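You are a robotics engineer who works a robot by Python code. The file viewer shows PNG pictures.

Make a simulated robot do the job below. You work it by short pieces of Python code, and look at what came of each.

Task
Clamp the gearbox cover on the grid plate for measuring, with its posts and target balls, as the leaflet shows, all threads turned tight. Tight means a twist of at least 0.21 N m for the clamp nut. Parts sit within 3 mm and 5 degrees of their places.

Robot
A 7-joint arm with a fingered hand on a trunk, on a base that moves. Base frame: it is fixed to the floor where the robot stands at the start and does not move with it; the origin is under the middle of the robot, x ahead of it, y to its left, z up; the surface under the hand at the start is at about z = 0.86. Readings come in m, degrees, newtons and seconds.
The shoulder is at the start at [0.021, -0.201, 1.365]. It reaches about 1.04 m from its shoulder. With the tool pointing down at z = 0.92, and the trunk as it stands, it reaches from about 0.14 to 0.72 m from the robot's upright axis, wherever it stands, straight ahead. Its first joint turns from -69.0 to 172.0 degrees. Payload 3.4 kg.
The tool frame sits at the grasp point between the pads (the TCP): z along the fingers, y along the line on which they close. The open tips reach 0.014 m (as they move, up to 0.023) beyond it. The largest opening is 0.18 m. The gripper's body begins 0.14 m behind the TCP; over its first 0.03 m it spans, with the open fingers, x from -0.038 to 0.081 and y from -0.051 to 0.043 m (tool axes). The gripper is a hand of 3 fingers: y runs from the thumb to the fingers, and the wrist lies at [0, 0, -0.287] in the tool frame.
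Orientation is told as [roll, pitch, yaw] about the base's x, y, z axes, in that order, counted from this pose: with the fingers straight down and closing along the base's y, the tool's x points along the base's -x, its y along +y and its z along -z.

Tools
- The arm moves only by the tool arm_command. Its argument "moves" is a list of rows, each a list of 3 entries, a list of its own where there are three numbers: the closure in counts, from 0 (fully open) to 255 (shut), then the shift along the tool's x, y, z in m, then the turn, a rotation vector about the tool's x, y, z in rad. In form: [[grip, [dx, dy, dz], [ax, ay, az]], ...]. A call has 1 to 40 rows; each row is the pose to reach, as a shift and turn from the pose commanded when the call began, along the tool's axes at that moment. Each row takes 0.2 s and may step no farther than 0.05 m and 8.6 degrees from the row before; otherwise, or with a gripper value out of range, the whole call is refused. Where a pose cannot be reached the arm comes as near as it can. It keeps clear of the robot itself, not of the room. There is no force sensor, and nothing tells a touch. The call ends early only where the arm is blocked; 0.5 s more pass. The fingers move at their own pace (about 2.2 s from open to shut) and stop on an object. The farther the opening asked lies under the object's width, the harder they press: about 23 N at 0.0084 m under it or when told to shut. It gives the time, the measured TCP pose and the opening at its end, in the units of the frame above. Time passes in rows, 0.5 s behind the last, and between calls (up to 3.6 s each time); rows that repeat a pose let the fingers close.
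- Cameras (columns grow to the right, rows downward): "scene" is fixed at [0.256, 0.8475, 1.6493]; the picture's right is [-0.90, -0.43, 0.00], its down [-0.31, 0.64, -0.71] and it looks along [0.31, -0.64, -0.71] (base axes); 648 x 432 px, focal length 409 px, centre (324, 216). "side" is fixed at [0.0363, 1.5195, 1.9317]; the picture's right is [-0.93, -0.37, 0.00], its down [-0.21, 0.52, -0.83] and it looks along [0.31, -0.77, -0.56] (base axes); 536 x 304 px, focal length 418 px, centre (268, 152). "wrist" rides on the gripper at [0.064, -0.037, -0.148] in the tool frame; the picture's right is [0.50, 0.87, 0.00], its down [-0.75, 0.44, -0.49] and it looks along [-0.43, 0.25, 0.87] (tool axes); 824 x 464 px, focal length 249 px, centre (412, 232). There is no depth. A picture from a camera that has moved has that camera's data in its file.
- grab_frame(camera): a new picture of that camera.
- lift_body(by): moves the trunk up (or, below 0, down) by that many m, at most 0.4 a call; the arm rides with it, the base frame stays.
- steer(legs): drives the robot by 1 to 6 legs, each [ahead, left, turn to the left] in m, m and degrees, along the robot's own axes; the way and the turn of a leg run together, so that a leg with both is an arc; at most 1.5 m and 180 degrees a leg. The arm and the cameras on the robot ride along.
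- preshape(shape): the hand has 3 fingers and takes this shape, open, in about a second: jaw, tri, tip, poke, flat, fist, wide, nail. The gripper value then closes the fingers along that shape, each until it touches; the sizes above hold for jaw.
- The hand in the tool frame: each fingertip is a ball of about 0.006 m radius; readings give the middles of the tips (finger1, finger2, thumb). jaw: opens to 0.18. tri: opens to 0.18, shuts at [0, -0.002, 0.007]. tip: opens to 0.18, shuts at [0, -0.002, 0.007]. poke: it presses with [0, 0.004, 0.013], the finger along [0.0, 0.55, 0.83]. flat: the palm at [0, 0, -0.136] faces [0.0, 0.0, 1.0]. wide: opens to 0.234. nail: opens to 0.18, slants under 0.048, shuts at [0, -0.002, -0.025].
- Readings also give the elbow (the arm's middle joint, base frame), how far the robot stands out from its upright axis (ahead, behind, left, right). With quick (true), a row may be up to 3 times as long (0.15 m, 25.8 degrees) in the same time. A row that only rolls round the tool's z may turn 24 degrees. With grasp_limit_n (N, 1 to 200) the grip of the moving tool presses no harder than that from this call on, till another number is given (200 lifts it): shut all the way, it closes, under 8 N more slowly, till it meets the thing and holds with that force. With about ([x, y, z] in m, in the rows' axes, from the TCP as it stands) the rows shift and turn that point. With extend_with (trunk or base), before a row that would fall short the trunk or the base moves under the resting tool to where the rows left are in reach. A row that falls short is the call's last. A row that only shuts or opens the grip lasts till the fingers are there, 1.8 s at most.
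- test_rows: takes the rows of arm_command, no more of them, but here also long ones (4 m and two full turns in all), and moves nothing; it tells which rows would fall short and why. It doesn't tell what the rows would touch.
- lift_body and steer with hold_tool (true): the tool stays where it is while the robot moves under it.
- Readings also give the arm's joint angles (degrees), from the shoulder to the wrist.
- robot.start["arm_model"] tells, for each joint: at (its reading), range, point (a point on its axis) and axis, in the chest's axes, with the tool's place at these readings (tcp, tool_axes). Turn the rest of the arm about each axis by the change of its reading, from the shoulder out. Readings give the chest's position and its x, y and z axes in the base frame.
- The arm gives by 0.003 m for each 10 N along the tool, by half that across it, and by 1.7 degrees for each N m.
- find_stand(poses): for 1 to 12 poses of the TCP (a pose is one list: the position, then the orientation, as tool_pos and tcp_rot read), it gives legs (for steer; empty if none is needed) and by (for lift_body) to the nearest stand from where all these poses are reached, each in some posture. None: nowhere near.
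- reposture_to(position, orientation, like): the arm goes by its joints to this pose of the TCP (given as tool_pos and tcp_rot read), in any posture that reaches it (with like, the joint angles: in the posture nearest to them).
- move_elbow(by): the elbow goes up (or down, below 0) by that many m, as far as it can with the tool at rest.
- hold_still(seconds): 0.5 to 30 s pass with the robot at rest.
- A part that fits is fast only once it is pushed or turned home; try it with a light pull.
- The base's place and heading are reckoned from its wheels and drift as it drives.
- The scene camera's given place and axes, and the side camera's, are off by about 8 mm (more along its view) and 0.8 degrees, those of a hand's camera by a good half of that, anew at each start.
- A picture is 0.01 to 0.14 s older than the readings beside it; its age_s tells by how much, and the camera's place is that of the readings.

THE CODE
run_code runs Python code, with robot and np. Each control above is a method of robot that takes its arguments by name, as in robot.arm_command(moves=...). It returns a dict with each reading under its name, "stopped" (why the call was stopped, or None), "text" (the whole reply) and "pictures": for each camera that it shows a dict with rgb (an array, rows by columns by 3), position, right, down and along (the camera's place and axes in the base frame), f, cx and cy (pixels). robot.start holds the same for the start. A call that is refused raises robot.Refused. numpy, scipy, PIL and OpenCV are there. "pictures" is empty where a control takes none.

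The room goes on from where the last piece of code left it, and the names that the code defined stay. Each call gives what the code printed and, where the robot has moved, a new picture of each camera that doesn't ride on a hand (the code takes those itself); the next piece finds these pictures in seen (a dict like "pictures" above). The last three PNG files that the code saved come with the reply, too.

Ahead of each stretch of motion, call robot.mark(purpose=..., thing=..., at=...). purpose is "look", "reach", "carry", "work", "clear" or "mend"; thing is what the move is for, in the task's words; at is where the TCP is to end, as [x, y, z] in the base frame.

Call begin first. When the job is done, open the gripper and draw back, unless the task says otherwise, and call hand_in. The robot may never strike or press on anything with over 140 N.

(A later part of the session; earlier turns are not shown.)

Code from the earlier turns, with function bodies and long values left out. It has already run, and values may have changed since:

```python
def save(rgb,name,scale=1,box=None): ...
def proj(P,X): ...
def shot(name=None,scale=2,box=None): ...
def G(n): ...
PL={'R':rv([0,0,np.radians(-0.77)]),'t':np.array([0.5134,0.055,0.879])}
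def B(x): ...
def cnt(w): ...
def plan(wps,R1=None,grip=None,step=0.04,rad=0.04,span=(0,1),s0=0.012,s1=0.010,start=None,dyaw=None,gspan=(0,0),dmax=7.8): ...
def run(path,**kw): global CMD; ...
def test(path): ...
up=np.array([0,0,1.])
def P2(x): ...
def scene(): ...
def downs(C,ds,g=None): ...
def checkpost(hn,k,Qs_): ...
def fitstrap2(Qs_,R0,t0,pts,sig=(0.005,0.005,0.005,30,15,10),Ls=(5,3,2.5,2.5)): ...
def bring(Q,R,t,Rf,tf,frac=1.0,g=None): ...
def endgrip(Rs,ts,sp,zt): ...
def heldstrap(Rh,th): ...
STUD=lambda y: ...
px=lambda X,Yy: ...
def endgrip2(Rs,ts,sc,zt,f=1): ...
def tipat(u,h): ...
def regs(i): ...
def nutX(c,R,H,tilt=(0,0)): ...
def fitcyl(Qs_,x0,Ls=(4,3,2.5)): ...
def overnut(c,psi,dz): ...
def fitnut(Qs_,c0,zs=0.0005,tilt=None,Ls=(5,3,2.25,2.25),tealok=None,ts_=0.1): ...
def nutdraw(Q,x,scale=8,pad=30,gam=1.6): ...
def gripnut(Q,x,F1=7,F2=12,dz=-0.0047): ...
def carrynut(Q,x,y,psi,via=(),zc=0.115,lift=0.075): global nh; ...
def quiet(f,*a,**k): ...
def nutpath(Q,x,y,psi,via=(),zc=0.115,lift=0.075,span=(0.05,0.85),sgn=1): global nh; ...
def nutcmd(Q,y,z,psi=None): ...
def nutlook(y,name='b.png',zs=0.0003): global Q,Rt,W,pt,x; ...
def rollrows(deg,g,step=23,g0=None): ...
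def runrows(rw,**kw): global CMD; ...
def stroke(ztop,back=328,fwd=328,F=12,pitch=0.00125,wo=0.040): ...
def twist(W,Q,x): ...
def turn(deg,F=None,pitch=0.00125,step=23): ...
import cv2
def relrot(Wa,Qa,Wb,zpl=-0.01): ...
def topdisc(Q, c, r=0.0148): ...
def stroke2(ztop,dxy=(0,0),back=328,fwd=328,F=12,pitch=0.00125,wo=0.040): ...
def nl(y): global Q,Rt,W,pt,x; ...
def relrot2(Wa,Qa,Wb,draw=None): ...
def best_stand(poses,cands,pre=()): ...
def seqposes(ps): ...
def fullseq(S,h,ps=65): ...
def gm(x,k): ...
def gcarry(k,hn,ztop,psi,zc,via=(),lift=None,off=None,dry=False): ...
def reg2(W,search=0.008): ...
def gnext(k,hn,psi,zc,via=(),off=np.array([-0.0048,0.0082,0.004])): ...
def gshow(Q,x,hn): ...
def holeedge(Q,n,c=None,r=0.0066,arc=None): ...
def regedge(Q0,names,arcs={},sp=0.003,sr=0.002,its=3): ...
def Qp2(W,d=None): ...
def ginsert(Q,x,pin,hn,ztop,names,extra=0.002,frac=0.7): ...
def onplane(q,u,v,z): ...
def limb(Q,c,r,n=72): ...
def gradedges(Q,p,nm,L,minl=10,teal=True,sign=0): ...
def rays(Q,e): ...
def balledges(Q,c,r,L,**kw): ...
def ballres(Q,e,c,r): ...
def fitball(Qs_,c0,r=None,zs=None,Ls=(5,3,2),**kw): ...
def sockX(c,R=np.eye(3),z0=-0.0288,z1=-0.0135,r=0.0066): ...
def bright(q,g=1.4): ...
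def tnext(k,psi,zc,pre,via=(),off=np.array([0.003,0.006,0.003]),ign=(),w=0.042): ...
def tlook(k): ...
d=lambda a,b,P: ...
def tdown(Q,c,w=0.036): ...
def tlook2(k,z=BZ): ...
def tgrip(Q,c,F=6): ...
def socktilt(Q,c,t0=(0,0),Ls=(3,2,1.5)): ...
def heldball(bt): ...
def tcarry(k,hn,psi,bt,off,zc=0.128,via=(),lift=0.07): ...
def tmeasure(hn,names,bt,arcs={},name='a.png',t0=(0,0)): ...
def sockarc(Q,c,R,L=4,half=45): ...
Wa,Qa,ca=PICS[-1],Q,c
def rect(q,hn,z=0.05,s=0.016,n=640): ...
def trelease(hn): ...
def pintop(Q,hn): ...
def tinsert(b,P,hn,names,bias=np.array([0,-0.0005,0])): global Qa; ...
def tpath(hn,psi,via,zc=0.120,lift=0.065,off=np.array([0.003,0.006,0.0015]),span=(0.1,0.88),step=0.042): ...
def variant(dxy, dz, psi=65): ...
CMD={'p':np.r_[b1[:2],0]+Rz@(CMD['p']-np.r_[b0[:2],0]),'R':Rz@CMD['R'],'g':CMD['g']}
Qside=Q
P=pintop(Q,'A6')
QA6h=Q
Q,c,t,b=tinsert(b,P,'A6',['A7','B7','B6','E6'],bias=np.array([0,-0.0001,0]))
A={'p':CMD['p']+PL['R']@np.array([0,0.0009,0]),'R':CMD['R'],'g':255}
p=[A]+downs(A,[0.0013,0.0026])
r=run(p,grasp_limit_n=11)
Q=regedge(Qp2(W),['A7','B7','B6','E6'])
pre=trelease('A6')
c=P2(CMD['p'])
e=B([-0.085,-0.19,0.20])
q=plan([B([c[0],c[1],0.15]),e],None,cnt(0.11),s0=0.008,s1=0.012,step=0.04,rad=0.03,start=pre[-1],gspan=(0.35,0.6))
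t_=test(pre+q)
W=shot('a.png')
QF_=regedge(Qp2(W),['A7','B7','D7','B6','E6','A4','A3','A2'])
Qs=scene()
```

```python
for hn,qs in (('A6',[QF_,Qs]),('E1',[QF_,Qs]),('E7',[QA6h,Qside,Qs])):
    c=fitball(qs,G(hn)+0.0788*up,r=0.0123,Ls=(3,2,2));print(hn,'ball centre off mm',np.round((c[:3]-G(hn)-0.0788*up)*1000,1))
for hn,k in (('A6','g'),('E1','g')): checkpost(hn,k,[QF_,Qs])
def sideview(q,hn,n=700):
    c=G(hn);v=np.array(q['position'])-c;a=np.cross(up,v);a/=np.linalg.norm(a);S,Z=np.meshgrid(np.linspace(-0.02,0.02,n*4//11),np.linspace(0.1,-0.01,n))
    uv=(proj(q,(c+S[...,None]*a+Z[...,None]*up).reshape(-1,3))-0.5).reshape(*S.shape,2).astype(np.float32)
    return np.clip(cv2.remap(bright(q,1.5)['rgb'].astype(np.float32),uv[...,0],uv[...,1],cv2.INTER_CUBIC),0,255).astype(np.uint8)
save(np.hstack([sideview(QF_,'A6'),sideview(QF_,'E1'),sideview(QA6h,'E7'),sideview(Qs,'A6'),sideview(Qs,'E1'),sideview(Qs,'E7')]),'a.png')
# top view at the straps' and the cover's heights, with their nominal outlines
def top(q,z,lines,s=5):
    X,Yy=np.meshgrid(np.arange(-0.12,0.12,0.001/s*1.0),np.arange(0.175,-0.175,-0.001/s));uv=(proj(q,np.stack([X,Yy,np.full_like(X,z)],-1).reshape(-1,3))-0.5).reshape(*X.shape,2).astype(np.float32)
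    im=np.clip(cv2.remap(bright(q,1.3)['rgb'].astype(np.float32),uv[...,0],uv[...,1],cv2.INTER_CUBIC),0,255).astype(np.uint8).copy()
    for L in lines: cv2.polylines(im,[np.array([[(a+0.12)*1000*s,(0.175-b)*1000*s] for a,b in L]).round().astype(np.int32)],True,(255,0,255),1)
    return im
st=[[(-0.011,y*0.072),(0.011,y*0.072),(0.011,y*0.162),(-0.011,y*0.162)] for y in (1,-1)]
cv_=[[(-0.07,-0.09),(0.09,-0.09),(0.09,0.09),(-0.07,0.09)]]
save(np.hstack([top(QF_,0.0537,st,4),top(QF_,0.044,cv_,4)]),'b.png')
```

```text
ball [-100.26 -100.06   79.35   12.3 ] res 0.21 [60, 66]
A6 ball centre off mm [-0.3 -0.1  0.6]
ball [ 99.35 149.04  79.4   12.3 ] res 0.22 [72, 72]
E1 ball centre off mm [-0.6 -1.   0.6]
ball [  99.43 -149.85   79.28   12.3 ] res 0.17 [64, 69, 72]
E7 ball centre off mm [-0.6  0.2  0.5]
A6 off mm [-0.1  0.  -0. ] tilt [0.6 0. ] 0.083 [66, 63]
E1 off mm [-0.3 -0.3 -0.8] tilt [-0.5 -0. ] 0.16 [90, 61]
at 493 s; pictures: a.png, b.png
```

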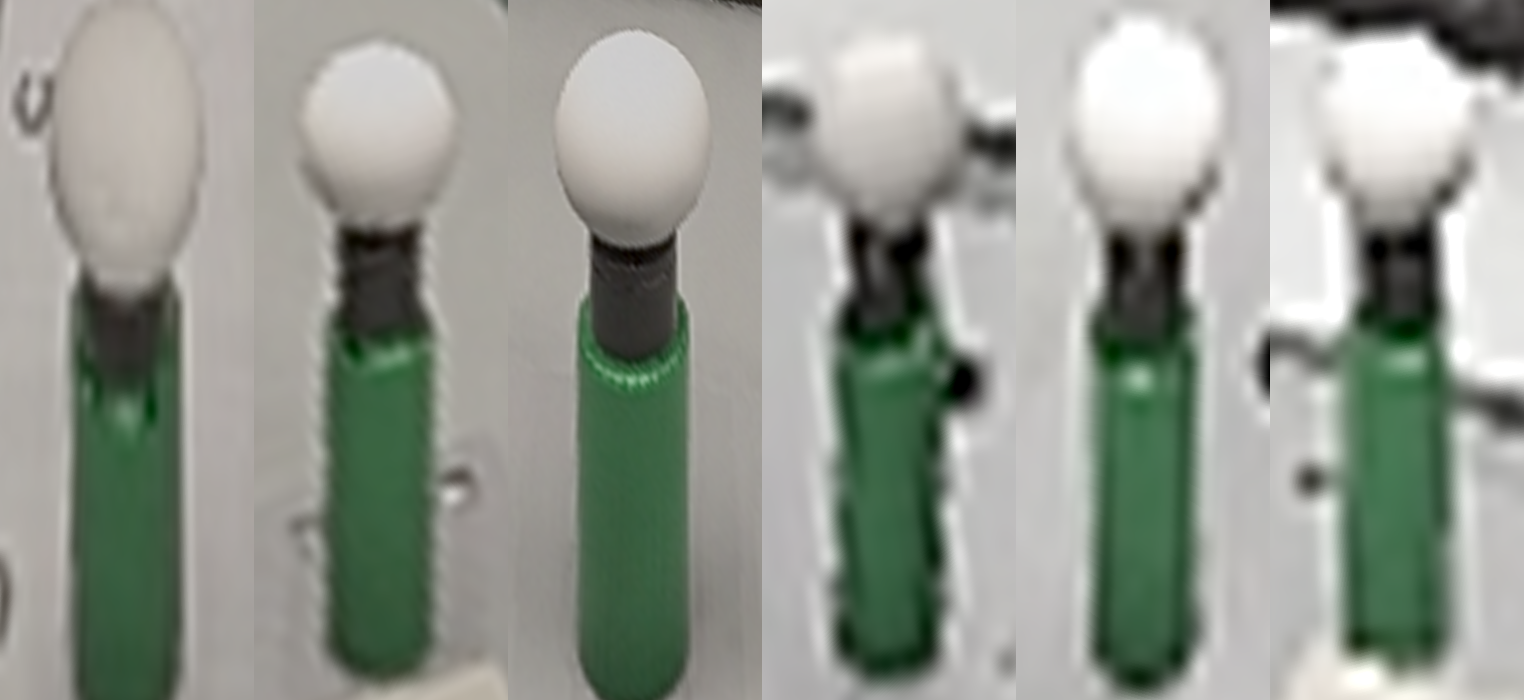

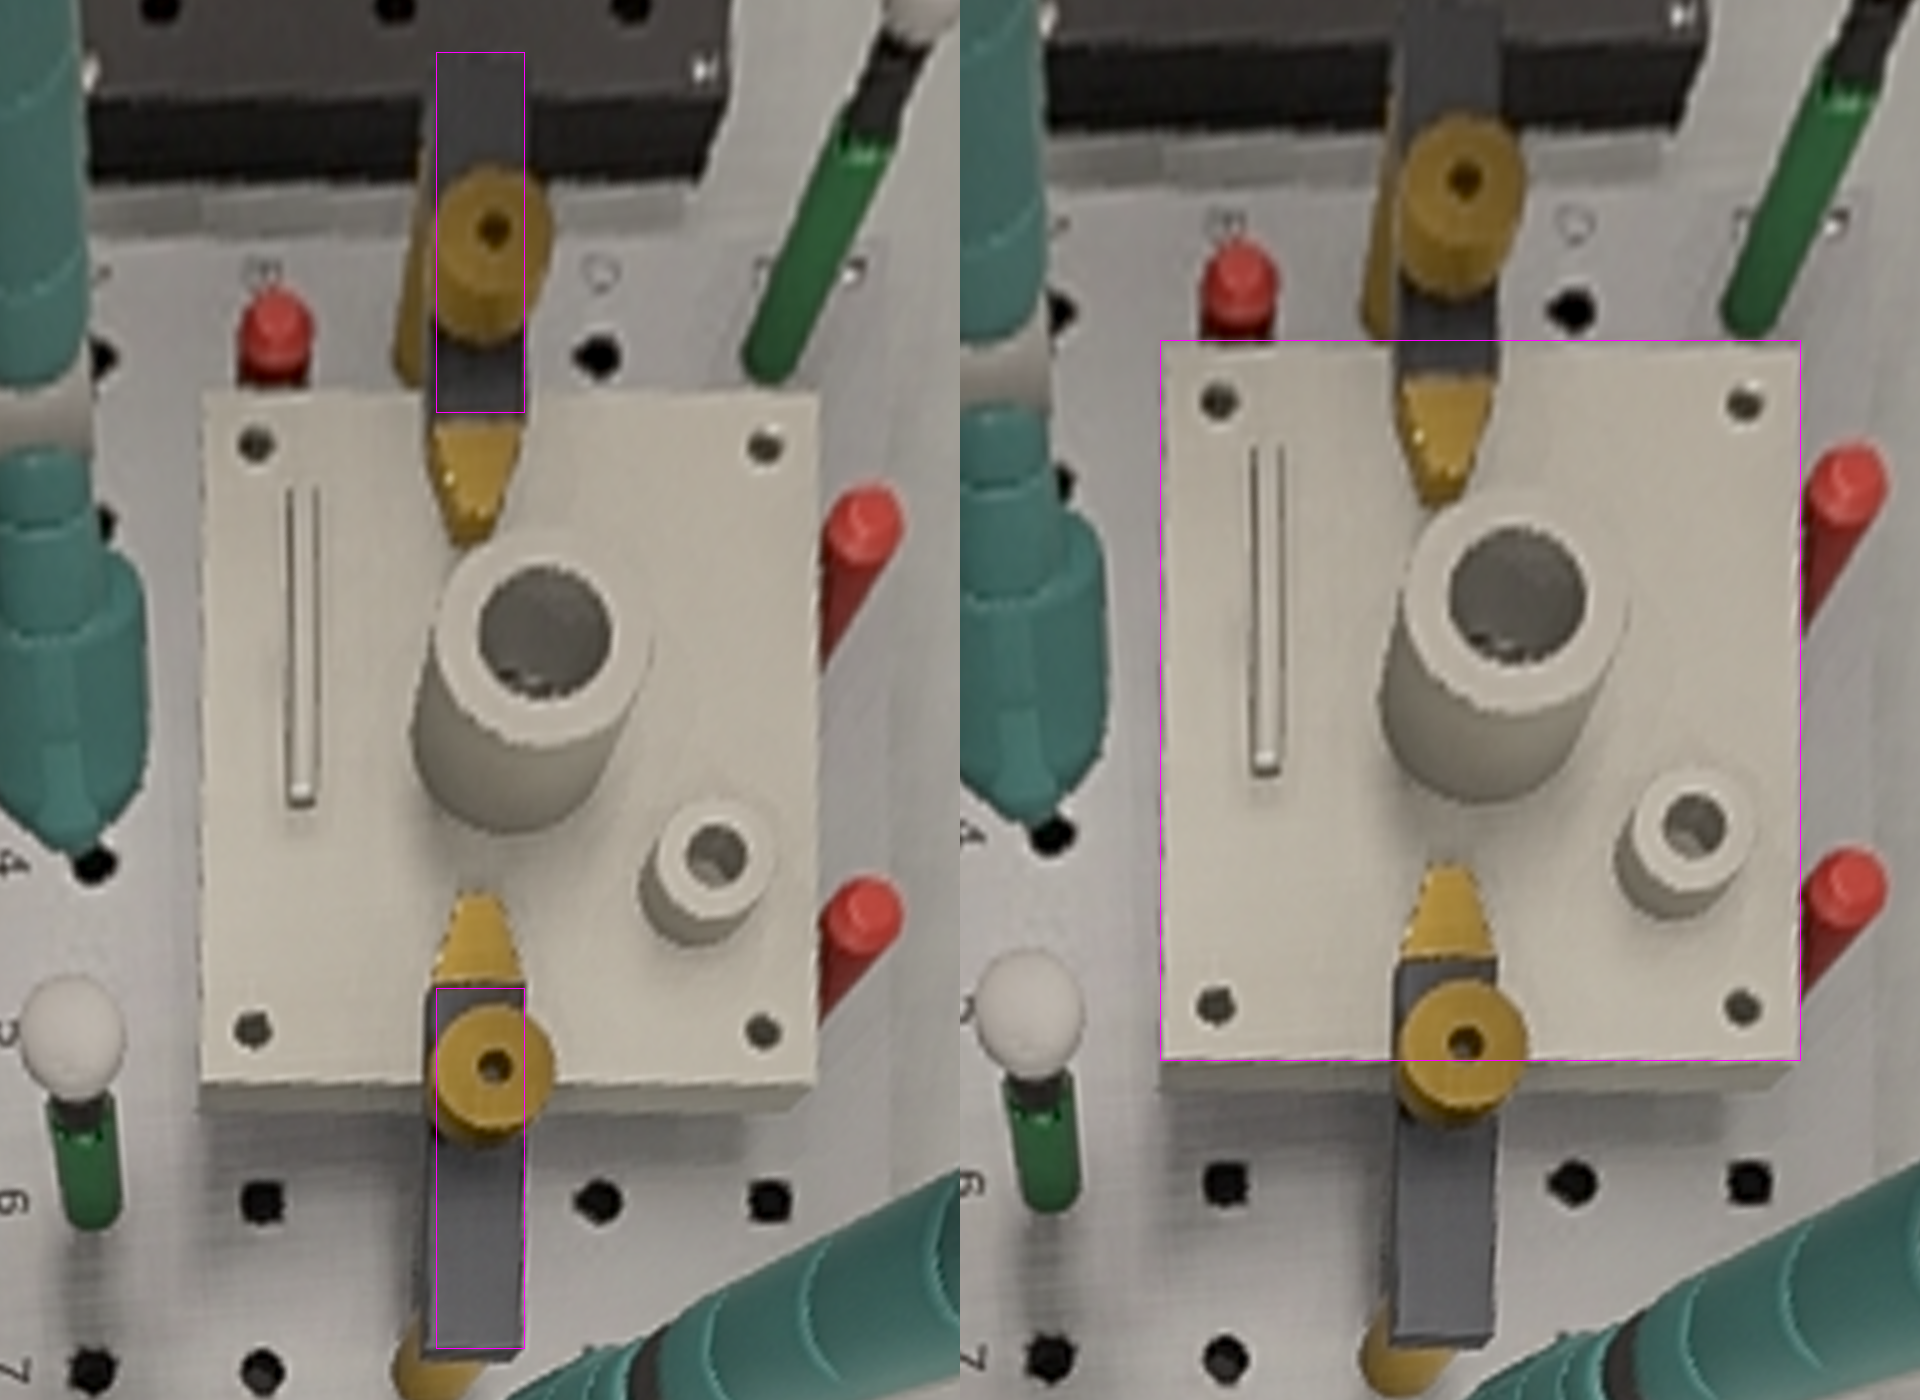

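Request:
hand_in()

```text
Handed in.
```

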